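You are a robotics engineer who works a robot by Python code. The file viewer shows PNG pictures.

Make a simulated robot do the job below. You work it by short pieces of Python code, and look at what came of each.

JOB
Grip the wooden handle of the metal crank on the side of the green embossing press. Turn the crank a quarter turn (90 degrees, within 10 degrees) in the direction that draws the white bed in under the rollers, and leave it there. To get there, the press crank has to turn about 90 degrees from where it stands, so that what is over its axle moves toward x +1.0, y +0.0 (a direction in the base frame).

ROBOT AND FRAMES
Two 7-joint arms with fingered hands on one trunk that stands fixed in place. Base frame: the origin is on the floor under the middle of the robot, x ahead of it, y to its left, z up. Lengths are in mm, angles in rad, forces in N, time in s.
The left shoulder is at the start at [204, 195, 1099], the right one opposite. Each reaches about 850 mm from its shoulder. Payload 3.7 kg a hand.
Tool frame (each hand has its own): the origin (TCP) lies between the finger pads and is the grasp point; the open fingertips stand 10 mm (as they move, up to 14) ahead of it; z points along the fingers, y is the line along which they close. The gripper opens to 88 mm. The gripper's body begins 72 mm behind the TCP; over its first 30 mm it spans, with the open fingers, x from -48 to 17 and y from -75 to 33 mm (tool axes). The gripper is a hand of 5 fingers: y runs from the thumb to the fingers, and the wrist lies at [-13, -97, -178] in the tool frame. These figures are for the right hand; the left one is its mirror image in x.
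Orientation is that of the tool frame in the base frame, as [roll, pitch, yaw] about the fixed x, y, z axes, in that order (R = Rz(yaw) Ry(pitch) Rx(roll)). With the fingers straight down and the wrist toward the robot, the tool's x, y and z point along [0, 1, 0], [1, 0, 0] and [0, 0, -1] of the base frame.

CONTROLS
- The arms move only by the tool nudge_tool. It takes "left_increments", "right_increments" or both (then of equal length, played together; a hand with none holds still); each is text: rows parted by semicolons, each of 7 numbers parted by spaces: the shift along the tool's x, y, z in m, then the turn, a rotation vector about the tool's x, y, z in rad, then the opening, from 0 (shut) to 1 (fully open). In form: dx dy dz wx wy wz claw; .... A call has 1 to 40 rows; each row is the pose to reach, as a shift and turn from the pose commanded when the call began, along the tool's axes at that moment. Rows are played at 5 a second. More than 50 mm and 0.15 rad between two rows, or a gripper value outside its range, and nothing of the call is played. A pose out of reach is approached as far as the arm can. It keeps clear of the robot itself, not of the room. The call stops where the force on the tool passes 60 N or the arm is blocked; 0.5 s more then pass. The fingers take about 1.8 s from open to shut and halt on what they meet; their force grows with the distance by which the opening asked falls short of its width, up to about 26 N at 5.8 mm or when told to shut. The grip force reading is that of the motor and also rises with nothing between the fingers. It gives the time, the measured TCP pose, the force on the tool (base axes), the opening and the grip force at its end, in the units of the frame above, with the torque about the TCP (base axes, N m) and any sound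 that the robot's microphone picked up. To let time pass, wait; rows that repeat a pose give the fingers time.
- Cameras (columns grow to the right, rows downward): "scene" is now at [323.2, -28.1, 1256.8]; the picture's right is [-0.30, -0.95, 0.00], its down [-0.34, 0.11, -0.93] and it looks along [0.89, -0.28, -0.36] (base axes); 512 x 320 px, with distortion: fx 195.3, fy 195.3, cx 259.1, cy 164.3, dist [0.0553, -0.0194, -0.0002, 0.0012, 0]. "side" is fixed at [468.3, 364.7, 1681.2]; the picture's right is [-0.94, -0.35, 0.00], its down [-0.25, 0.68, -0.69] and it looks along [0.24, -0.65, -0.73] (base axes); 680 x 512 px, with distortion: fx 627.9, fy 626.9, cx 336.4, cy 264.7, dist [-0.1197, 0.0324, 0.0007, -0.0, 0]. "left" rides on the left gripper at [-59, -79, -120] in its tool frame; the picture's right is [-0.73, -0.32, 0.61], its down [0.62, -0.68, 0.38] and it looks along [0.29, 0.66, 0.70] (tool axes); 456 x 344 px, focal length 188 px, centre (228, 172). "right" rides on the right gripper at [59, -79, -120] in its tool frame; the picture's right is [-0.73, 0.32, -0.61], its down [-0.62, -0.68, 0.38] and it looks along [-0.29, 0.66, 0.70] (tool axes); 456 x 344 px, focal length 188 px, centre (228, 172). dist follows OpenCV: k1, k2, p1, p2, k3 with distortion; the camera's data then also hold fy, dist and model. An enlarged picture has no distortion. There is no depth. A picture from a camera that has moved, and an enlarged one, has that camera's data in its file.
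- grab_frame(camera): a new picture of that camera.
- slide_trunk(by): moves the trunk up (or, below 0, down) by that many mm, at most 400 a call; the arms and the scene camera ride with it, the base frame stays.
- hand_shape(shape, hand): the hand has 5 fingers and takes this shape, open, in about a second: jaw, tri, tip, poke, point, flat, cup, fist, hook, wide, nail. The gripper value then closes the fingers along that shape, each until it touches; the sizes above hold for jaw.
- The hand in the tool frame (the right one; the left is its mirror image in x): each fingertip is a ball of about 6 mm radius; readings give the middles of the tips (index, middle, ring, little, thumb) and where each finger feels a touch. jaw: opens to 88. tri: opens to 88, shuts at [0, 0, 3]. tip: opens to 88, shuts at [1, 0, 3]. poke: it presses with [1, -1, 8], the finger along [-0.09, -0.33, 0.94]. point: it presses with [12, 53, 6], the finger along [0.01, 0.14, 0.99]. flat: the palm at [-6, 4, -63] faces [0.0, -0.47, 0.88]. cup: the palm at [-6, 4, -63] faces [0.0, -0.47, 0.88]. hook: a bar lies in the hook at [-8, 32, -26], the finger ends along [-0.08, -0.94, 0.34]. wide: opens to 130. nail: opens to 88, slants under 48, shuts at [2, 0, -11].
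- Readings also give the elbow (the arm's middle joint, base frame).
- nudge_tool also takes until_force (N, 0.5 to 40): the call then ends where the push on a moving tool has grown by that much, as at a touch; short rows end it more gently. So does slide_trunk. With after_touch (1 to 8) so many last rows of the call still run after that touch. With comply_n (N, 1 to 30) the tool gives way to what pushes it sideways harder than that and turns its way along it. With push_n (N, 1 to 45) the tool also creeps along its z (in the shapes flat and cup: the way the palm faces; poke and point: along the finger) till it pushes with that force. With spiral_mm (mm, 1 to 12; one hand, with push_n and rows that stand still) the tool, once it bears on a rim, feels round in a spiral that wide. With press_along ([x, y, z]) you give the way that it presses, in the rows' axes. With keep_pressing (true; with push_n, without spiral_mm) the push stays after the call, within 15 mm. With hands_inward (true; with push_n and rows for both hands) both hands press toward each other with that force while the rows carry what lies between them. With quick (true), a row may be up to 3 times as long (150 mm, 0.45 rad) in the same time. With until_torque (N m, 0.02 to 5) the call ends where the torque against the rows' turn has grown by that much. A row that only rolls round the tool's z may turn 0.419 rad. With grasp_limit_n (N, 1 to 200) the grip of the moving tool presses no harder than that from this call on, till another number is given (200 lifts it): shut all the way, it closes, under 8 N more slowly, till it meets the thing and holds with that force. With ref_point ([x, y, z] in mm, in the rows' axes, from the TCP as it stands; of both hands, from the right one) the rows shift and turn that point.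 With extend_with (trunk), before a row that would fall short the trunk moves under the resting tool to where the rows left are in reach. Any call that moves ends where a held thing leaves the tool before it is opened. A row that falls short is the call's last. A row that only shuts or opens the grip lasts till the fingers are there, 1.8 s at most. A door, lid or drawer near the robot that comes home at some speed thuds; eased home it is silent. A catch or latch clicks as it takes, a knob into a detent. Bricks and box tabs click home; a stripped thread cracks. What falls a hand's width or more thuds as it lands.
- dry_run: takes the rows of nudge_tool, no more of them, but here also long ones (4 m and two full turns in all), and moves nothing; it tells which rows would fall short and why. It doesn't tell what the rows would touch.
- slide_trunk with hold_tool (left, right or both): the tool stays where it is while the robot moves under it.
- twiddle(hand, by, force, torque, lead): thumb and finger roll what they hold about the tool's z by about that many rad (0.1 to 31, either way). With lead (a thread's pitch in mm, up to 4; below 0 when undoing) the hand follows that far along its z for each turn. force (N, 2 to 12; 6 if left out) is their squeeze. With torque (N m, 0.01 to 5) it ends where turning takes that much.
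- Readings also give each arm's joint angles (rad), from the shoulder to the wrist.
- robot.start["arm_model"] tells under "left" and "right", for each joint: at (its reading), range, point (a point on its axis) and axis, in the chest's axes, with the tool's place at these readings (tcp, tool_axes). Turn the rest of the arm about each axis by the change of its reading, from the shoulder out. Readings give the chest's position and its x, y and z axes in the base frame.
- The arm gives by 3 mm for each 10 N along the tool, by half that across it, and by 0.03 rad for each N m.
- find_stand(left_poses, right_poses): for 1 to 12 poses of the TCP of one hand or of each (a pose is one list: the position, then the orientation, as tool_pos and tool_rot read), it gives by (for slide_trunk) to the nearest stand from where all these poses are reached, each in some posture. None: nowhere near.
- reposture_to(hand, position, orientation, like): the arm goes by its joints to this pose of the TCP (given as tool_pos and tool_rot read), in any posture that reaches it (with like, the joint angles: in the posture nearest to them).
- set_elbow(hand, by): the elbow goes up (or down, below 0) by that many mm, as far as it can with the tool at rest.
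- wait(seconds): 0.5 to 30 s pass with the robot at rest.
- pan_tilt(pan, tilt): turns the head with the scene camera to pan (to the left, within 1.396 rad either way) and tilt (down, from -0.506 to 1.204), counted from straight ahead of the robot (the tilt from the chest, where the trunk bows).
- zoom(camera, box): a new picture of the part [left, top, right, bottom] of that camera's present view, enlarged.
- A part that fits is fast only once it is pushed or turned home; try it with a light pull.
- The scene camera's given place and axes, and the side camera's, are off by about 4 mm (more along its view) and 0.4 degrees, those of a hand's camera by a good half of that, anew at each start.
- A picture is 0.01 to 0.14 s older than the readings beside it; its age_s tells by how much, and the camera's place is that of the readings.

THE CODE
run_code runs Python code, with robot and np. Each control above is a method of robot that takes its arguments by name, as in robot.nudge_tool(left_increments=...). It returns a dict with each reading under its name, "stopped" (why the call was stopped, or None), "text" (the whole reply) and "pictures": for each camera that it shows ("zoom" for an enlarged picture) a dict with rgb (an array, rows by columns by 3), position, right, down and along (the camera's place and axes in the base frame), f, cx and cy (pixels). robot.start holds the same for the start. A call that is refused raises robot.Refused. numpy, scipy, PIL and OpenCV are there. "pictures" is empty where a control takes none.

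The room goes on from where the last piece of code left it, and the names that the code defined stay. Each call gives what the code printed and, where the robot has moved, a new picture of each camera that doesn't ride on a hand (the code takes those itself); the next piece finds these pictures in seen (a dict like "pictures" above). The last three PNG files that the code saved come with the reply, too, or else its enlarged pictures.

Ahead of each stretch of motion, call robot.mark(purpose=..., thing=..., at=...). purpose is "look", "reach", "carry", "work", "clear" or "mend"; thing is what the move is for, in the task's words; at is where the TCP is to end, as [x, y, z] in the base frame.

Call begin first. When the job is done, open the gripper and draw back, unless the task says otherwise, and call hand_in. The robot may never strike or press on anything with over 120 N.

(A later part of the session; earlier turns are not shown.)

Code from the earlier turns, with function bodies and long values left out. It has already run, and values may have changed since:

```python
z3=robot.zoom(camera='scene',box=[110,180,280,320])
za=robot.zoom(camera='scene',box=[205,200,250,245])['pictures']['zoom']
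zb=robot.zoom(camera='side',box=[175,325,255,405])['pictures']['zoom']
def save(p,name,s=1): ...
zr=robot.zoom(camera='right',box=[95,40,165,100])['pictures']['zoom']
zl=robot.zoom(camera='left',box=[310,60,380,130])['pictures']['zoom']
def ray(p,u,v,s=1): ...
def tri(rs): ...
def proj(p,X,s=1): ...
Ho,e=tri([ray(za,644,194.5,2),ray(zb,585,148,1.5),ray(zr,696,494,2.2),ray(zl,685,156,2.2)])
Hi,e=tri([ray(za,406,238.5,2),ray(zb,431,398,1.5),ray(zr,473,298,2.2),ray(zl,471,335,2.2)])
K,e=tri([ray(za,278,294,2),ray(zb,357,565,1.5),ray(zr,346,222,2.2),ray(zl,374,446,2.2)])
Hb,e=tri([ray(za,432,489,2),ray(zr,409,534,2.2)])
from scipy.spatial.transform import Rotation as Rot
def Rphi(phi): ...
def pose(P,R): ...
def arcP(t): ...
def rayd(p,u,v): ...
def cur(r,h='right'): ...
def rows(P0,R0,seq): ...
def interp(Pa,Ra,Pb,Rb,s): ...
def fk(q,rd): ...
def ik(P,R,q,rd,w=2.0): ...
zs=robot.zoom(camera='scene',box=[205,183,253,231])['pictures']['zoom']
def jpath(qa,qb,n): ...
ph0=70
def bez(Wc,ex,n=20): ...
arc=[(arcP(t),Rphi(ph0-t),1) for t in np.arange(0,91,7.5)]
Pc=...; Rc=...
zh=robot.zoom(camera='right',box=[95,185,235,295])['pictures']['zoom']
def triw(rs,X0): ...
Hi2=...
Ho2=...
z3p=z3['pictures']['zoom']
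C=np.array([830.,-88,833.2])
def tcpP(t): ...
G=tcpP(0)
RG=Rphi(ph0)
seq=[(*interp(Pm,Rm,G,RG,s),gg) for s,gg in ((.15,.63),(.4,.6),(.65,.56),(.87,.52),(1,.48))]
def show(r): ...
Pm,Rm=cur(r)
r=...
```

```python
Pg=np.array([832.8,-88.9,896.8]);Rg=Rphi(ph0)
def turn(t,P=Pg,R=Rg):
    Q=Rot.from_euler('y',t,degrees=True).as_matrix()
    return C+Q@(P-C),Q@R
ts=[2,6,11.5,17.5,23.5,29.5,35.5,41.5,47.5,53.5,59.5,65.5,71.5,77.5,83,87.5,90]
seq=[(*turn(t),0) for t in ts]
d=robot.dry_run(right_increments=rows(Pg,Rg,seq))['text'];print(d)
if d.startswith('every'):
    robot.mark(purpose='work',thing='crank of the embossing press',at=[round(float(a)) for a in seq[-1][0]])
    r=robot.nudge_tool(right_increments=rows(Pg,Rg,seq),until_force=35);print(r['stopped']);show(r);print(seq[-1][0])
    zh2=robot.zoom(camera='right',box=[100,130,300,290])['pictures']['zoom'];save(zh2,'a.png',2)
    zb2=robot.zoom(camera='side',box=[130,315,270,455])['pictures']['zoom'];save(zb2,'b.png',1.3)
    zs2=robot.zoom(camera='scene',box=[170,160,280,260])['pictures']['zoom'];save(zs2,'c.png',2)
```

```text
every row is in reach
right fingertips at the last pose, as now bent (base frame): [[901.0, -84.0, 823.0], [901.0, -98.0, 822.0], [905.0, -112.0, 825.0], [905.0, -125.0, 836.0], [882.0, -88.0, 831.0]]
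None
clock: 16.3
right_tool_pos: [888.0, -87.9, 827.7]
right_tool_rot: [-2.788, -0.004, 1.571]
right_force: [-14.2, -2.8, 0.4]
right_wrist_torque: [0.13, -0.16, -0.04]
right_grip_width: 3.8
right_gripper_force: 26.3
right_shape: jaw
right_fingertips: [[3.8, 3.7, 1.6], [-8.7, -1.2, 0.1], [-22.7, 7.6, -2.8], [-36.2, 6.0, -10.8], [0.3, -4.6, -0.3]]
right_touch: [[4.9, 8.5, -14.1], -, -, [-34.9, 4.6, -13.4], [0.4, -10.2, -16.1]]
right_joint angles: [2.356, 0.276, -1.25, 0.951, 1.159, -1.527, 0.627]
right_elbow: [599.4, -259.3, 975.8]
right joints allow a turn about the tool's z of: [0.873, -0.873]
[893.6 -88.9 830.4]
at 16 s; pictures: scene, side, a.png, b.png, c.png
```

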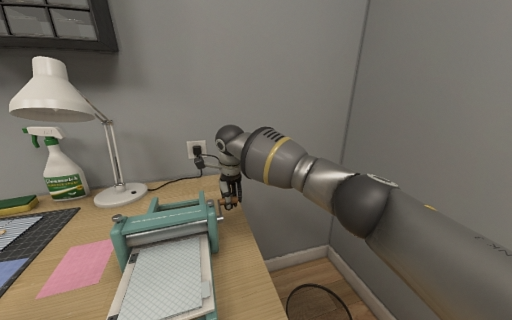

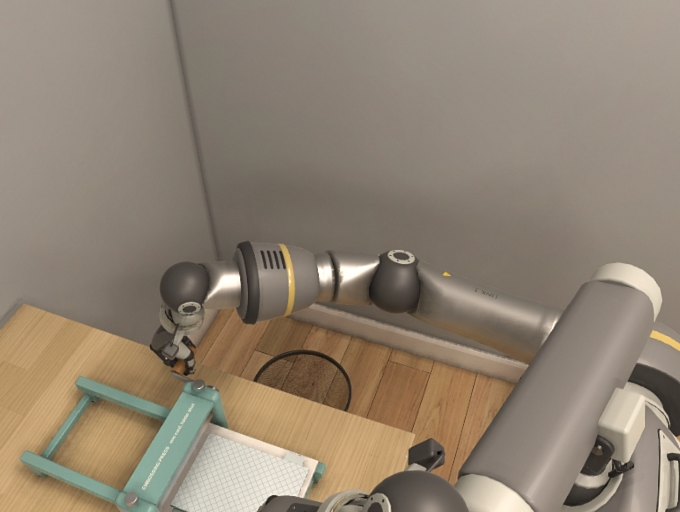

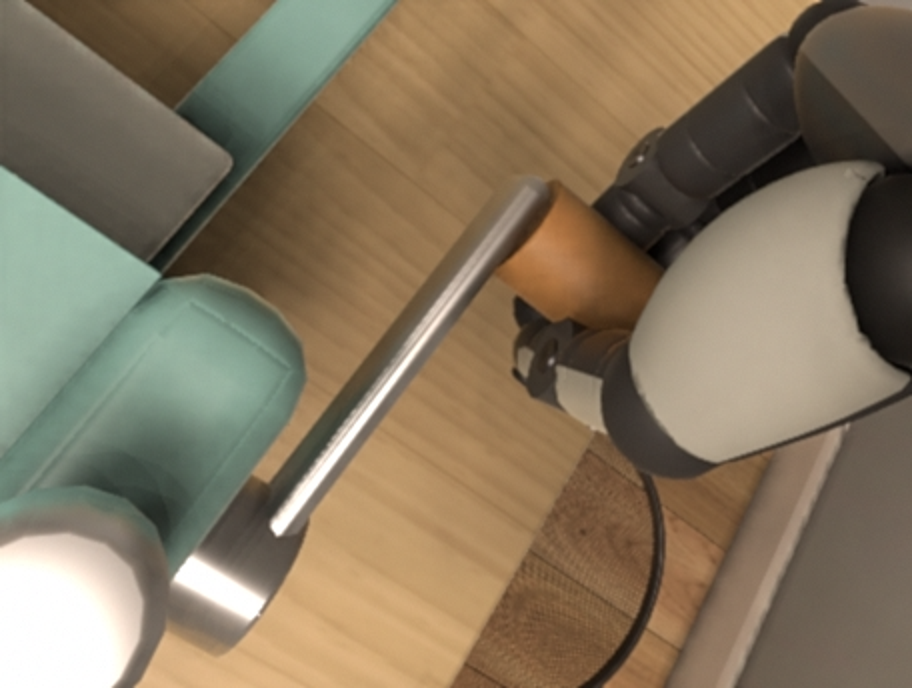

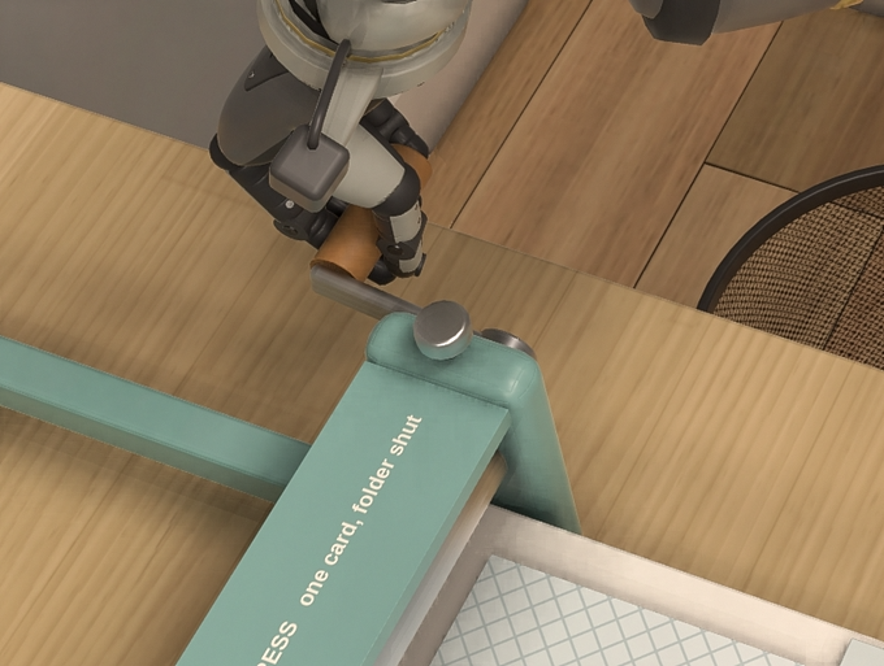

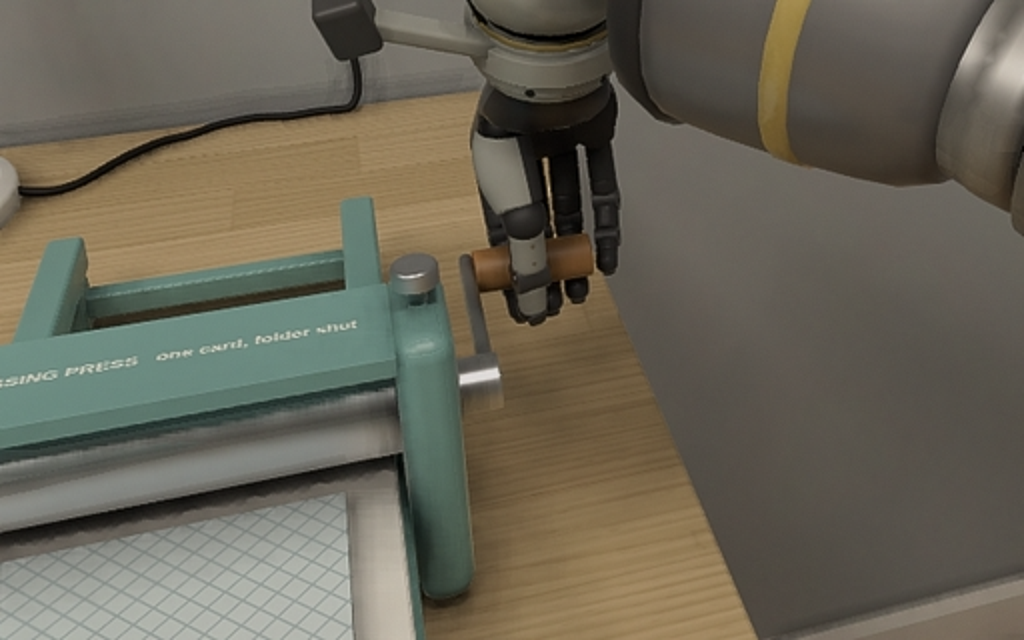

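```python
zs3=robot.zoom(camera='scene',box=[205,190,250,232])['pictures']['zoom'];save(zs3,'a.png',2)
zb3=robot.zoom(camera='side',box=[150,340,230,410])['pictures']['zoom'];save(zb3,'b.png',1.5)
def hp(t,y=-64.3): return np.array([830+65.2*np.sin(np.radians(t)),y,833.2+65.2*np.cos(np.radians(t))])
for t in (70,75,80,85,90):
    print(t,'scene',proj(zs3,hp(t),2),proj(zs3,hp(t,-115),2),'side',proj(zb3,hp(t),1.5),'hand',proj(zh2,hp(t),2))
print('hub',proj(zs3,[830,-65.3,833.2],2),proj(zh2,[830,-65.3,833.2],2),'knob',proj(zs3,[830,-37,890.5],2),proj(zb3,[830,-37,890.5],1.5))
zl3=robot.zoom(camera='left',box=[280,20,400,140])['pictures']['zoom'];save(zl3,'c.png',2.2)
for t in (70,75,80,85,90): print(t,proj(zl3,hp(t),2.2))
print(proj(zl3,[830,-37,890.5],2.2))
```

```text
70 scene [391.41 148.22] [668.28 105.36] side [387.43 357.07] hand [529.46 233.99]
75 scene [392.46 169.53] [667.59 126.4 ] side [384.02 374.47] hand [521.42 227.74]
80 scene [393.85 192.53] [667.44 149.05] side [383.66 393.17] hand [512.16 224.34]
85 scene [395.59 217.05] [667.84 173.17] side [386.31 413.  ] hand [501.87 223.49]
90 scene [397.64 242.96] [668.76 198.61] side [391.92 433.81] hand [490.71 224.91]
hub [451.13 450.81] [252.42 576.96] knob [244.14 176.7 ] [630.91 502.19]
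70 [384.44 268.14]
75 [385.29 277.88]
80 [387.01 288.06]
85 [389.55 298.6 ]
90 [392.89 309.42]
[404.07 305.95]
at 16 s; pictures: a.png, b.png, c.png
```

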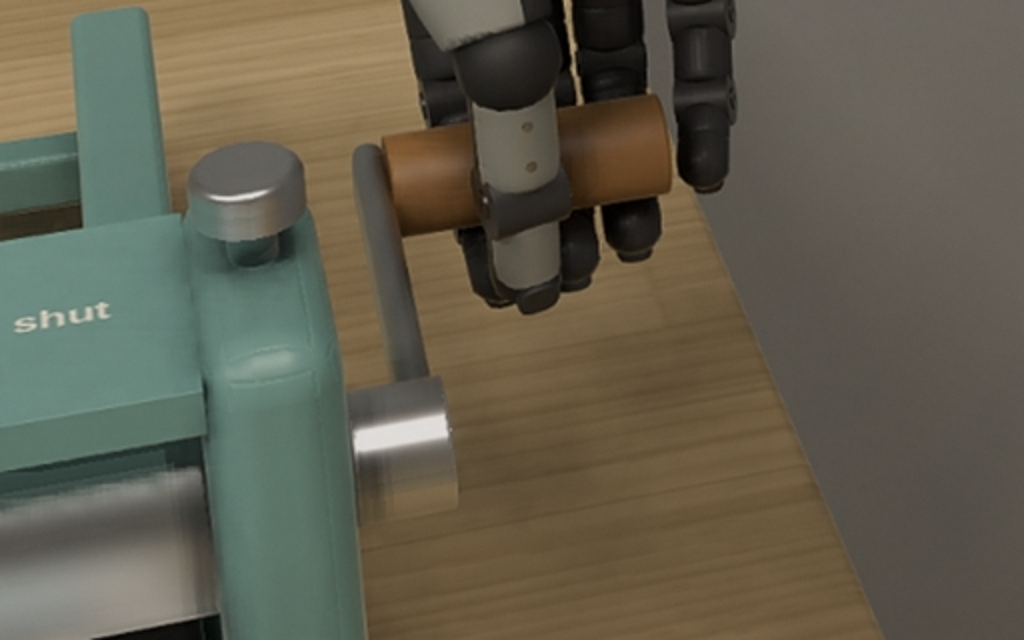

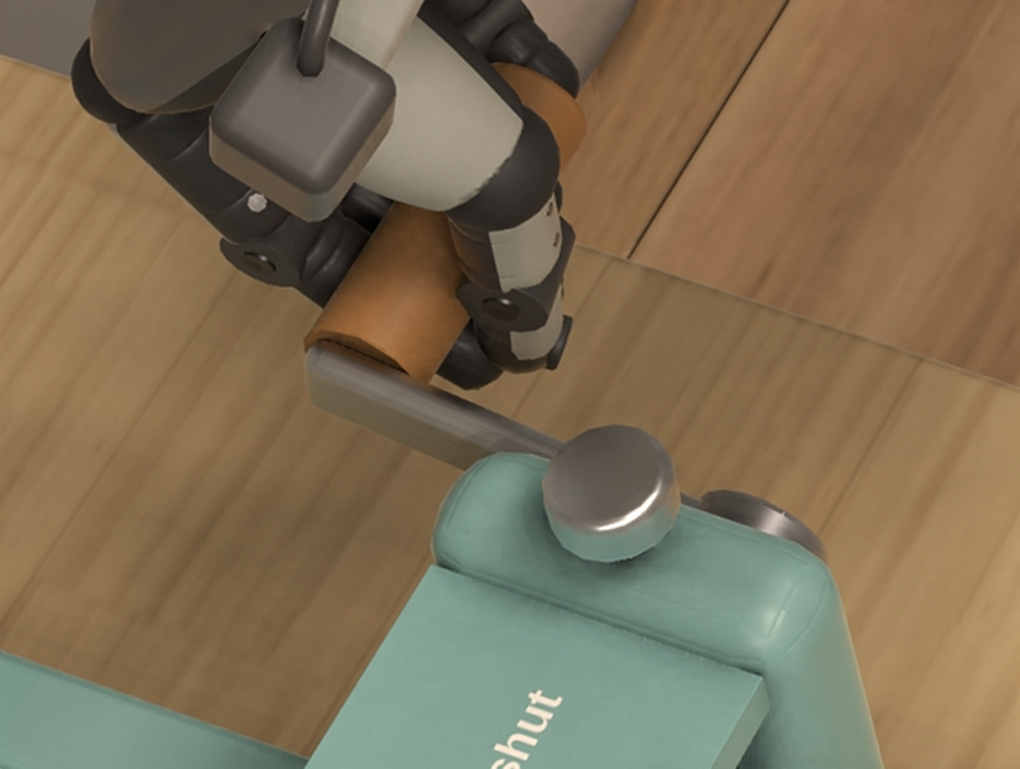

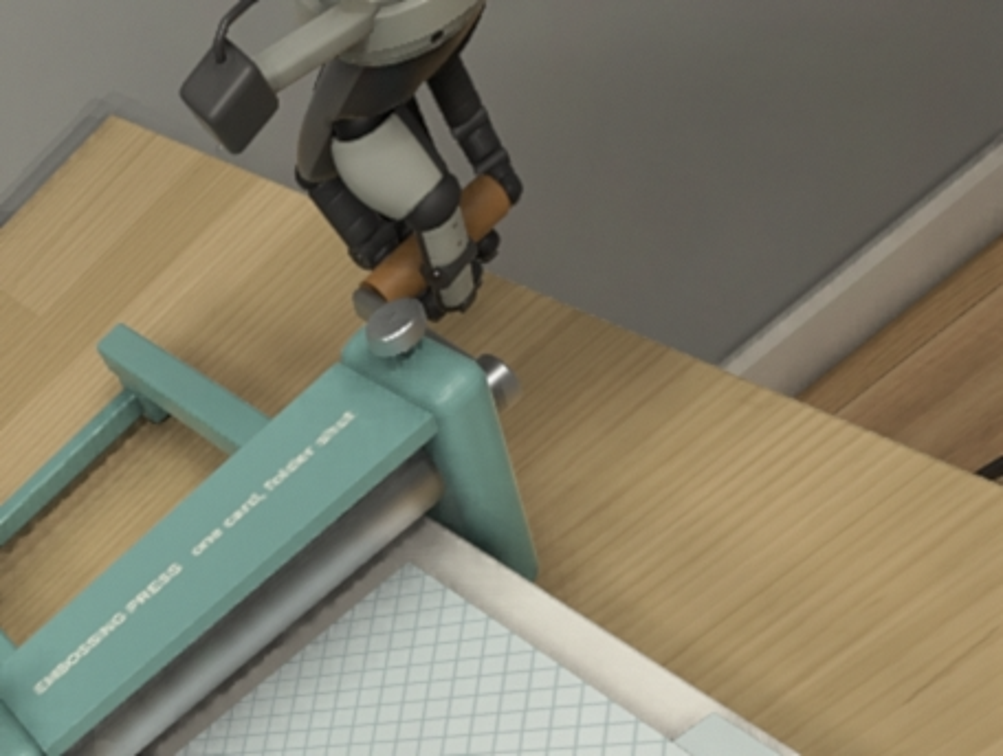

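```python
Pc,Rc=turn(90)
dP=np.array([-3.5,0,-11.5])
seq=[(Pc+dP*s,Rc,0) for s in (.25,.55,.85,1)]
d=robot.dry_run(right_increments=rows(Pc,Rc,seq))['text'];print(d)
if d.startswith('every'):
    robot.mark(purpose='work',thing='crank of the embossing press',at=[889,-88,817])
    r=robot.nudge_tool(right_increments=rows(Pc,Rc,seq),until_force=30);print(r['stopped']);show(r)
    Pc=Pc+dP
    zs3=robot.zoom(camera='scene',box=[205,190,250,232])['pictures']['zoom'];save(zs3,'a.png',2)
    zb3=robot.zoom(camera='side',box=[150,340,230,410])['pictures']['zoom'];save(zb3,'b.png',1.5)
    for t in (80,85,90,95):
        print(t,'scene',proj(zs3,hp(t),2),proj(zs3,hp(t,-115),2),'side',proj(zb3,hp(t),1.5))
    print('hub',proj(zs3,[830,-65.3,833.2],2),'knob',proj(zs3,[830,-37,890.5],2),proj(zb3,[830,-37,890.5],1.5))
```

```text
every row is in reach
right fingertips at the last pose, as now bent (base frame): [[891.0, -84.0, 815.0], [888.0, -97.0, 818.0], [896.0, -111.0, 817.0], [898.0, -125.0, 826.0], [884.0, -88.0, 819.0]]
None
clock: 17.6
right_tool_pos: [887.4, -89.0, 816.9]
right_tool_rot: [-2.789, -0.001, 1.571]
right_force: [-6.0, -3.3, 1.6]
right_wrist_torque: [0.09, -0.07, -0.09]
right_grip_width: 2.1
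right_gripper_force: 26.0
right_shape: jaw
right_fingertips: [[5.0, 2.6, 1.7], [-8.7, -1.2, 0.1], [-22.7, 7.6, -2.8], [-37.2, 6.0, -12.2], [-0.6, -2.9, -0.3]]
right_touch: [[6.2, 9.5, -15.3], -, -, [-35.5, 5.1, -13.9], [0.3, -7.7, -16.0]]
right_joint angles: [2.337, 0.284, -1.25, 0.97, 1.148, -1.517, 0.637]
right_elbow: [601.5, -260.4, 968.1]
right joints allow a turn about the tool's z of: [0.873, -0.873]
80 scene [393.89 190.77] [667.75 147.28] side [383.66 393.17]
85 scene [395.62 215.32] [668.14 171.42] side [386.31 413.  ]
90 scene [397.67 241.26] [669.06 196.88] side [391.92 433.81]
95 scene [400.03 268.42] [670.5  223.51] side [400.41 455.42]
hub [451.24 449.35] knob [244.03 174.96] [630.91 502.19]
at 18 s; pictures: scene, side, a.png, b.png
```

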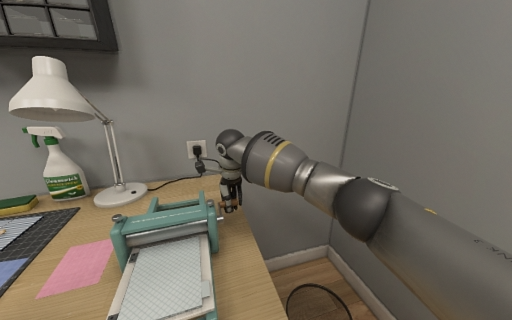

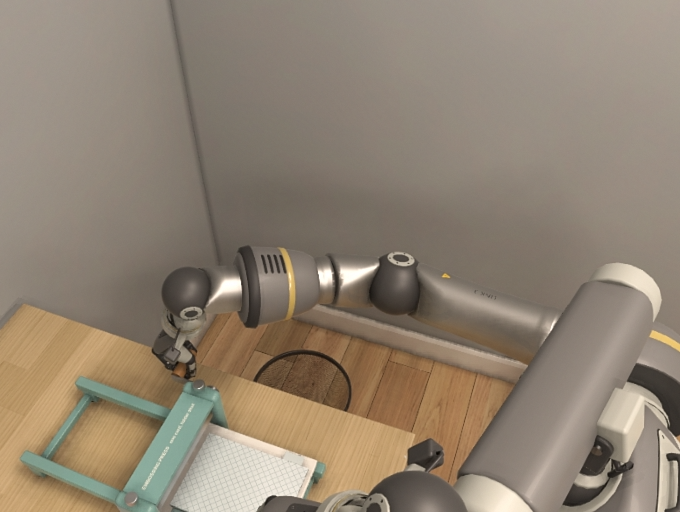

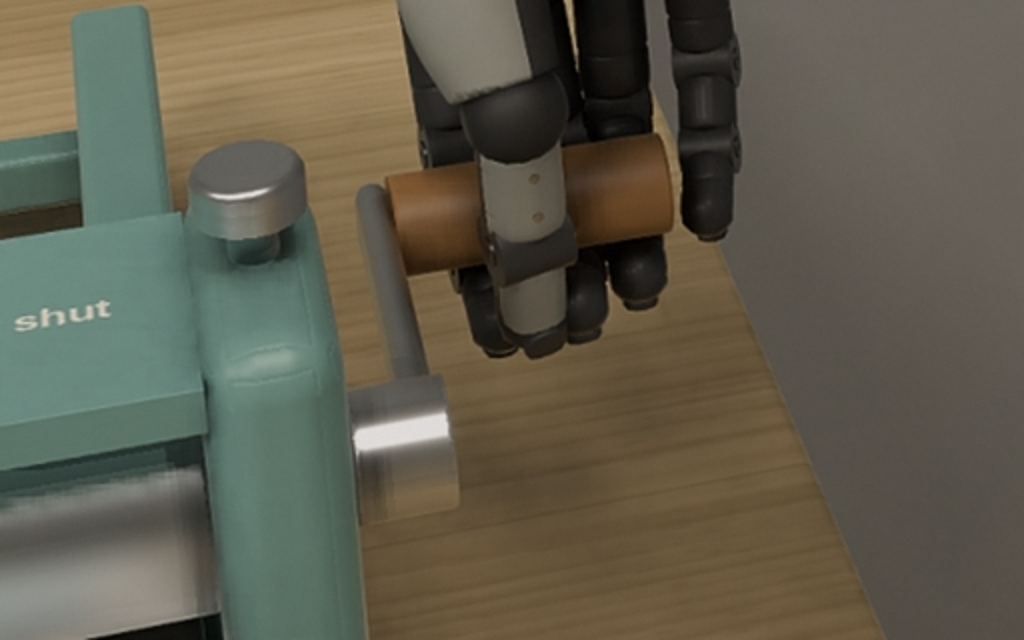

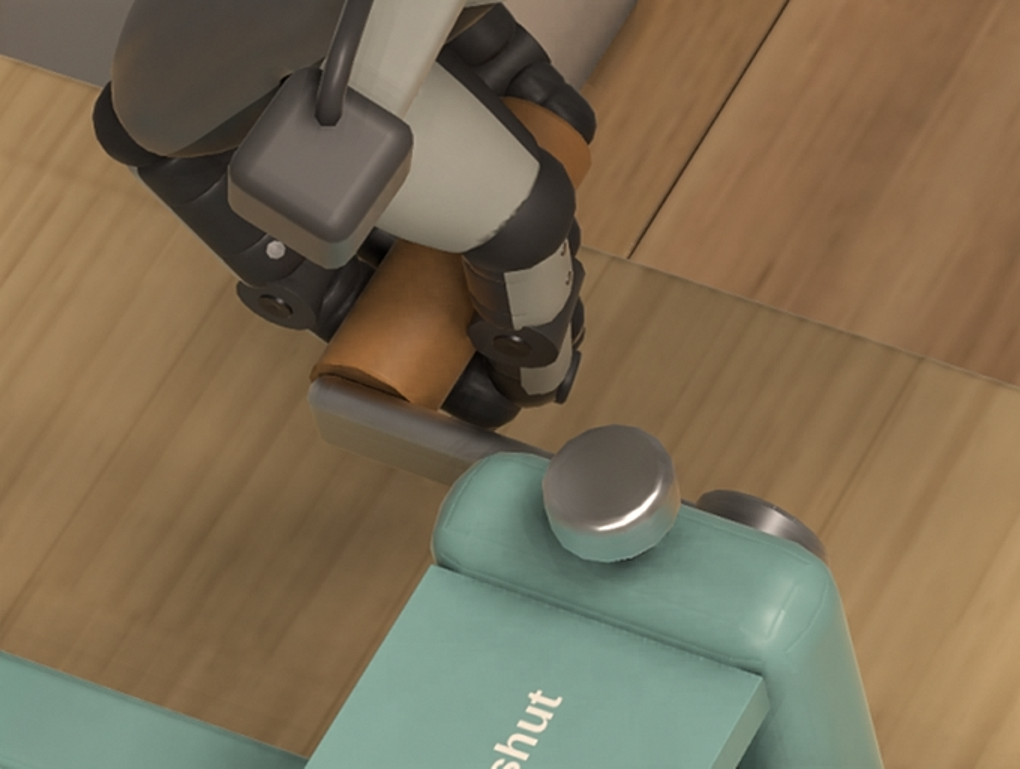

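```python
wp=[((0,0,0),-20,.7),((2,0,10),-20,.75),((5,0,28),-20,.8),((4,-2,52),-18,.87),((-4,-10,78),-14,.94),((-18,-24,102),-10,1),((-36,-42,122),-6,1),((-52,-58,135),-2,1),((-60,-66,140),0,1)]
seq=[(Pc+np.array(d,float),Rphi(p),g) for d,p,g in wp]
d=robot.dry_run(right_increments=rows(Pc,Rc,seq))['text'];print(d)
if d.startswith('every'):
    robot.mark(purpose='clear',thing='wooden handle of the crank',at=[round(float(a)) for a in seq[-1][0]])
    r=robot.nudge_tool(right_increments=rows(Pc,Rc,seq));print(r['stopped']);show(r)
    zs3=robot.zoom(camera='scene',box=[205,190,250,232])['pictures']['zoom'];save(zs3,'a.png',2)
    zb3=robot.zoom(camera='side',box=[150,340,230,410])['pictures']['zoom'];save(zb3,'b.png',1.5)
    g=robot.grab_frame(camera='right')['pictures']['right'];save(g,'c.png',2.2)
    for t in (80,85,90,95):
        print(t,'scene',proj(zs3,hp(t),2),proj(zs3,hp(t,-115),2),'side',proj(zb3,hp(t),1.5),'hand',proj(g,hp(t),2.2),proj(g,hp(t,-115),2.2))
    print('hub',proj(zs3,[830,-65.3,833.2],2),proj(g,[830,-65.3,833.2],2.2),'knob',proj(zs3,[830,-37,890.5],2),proj(zb3,[830,-37,890.5],1.5))
```

```text
every row is in reach
right fingertips at the last pose, as now bent (base frame): [[833.0, -149.0, 956.0], [829.0, -163.0, 958.0], [837.0, -177.0, 960.0], [836.0, -191.0, 970.0], [827.0, -155.0, 958.0]]
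None
clock: 22.4
right_tool_pos: [831.9, -152.8, 958.0]
right_tool_rot: [-3.137, 0.006, 1.571]
right_force: [0.1, -0.4, -0.1]
right_wrist_torque: [0.01, 0.03, 0.01]
right_grip_width: 88.2
right_gripper_force: 0.0
right_shape: jaw
right_fingertips: [[5.7, 50.1, 1.7], [-9.2, 50.1, 2.7], [-23.0, 50.1, 1.3], [-36.1, 48.2, -15.6], [0.2, -50.4, 0.9]]
right_joint angles: [2.428, 0.656, -1.131, 1.62, 1.068, -1.604, 0.841]
right_elbow: [553.0, -374.8, 1005.0]
right joints allow a turn about the tool's z of: [2.094, -2.094]
80 scene [394.48 197.11] [667.63 153.64] side [383.66 393.17] hand [305.9  333.69] [374.97 386.09]
85 scene [396.19 221.56] [668.   177.68] side [386.31 413.  ] hand [304.09 337.16] [372.12 388.49]
90 scene [398.23 247.39] [668.91 203.04] side [391.92 433.81] hand [301.82 341.04] [368.94 391.38]
95 scene [400.57 274.46] [670.34 229.58] side [400.41 455.42] hand [299.11 345.3 ] [365.45 394.7 ]
hub [451.76 455.77] [222.71 421.07] knob [245.34 182.65] [630.91 502.19]
at 22 s; pictures: scene, side, a.png, b.png, c.png
```

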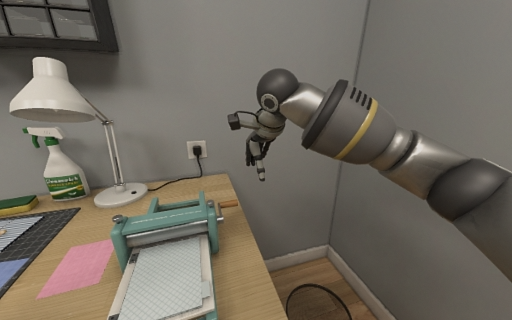

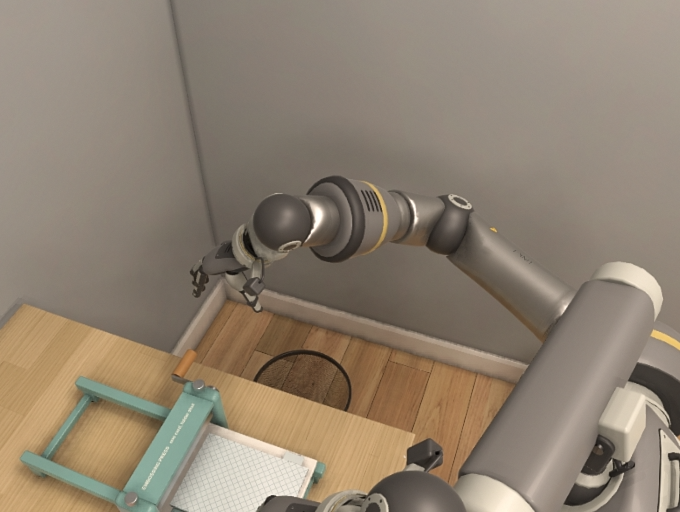

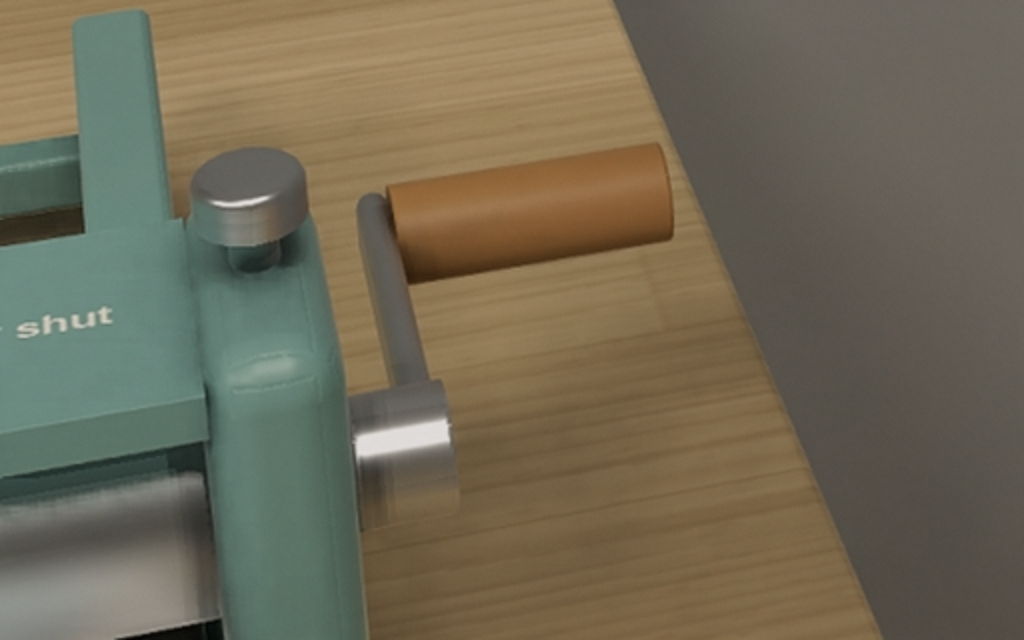

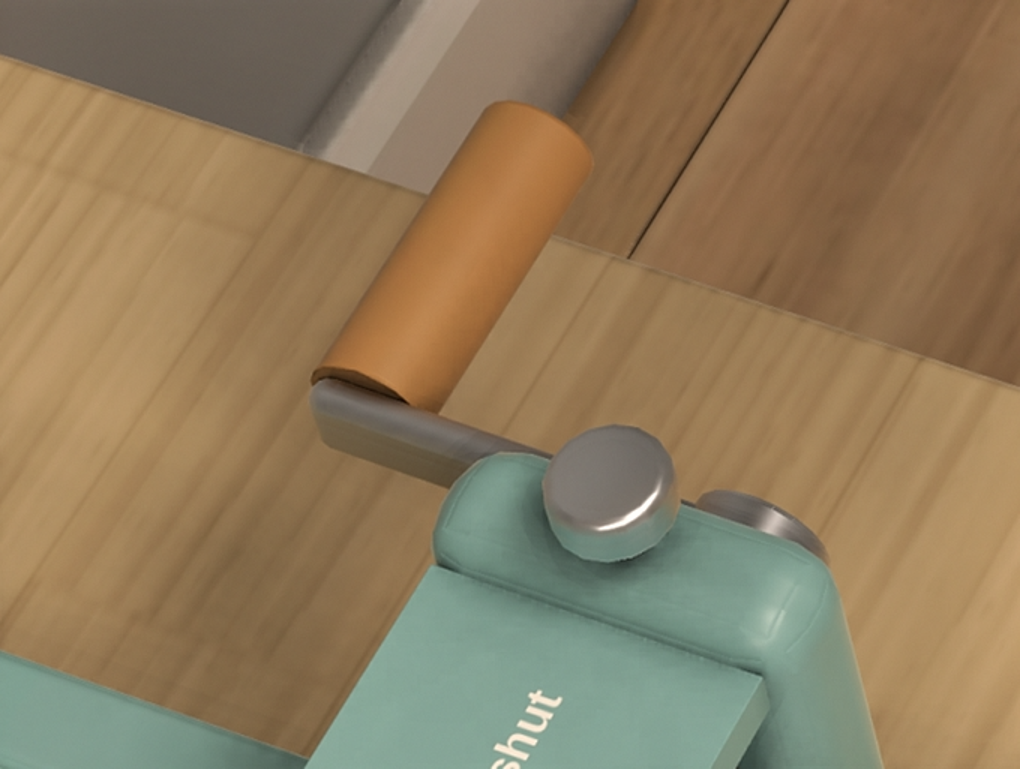

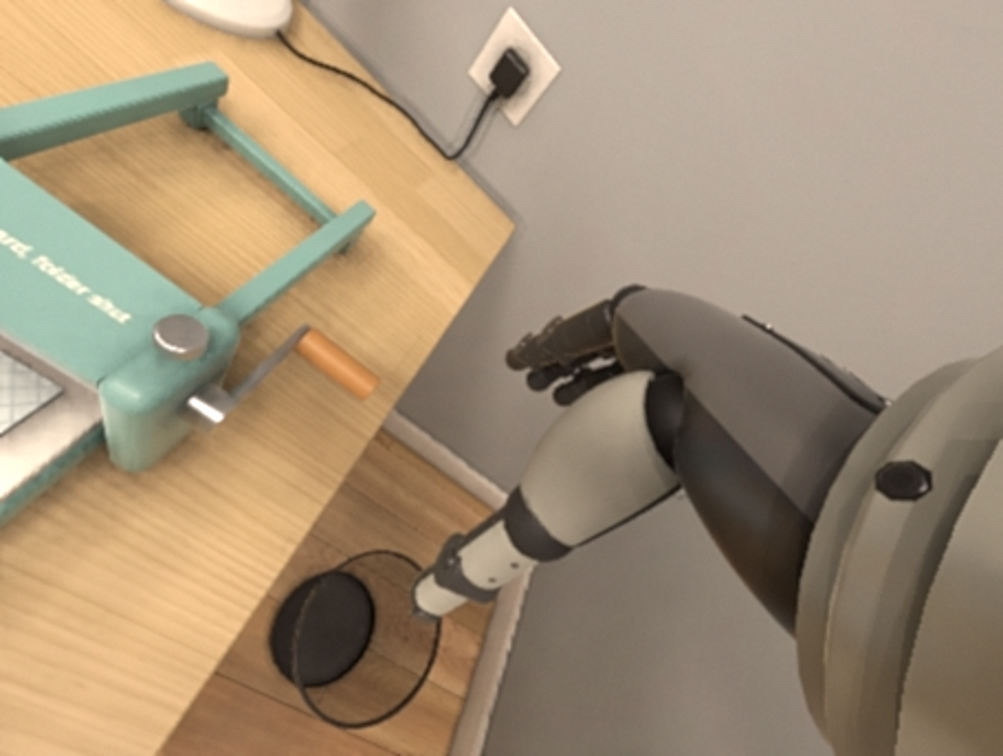

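Request:
hand_in()

```text
Handed in.
```

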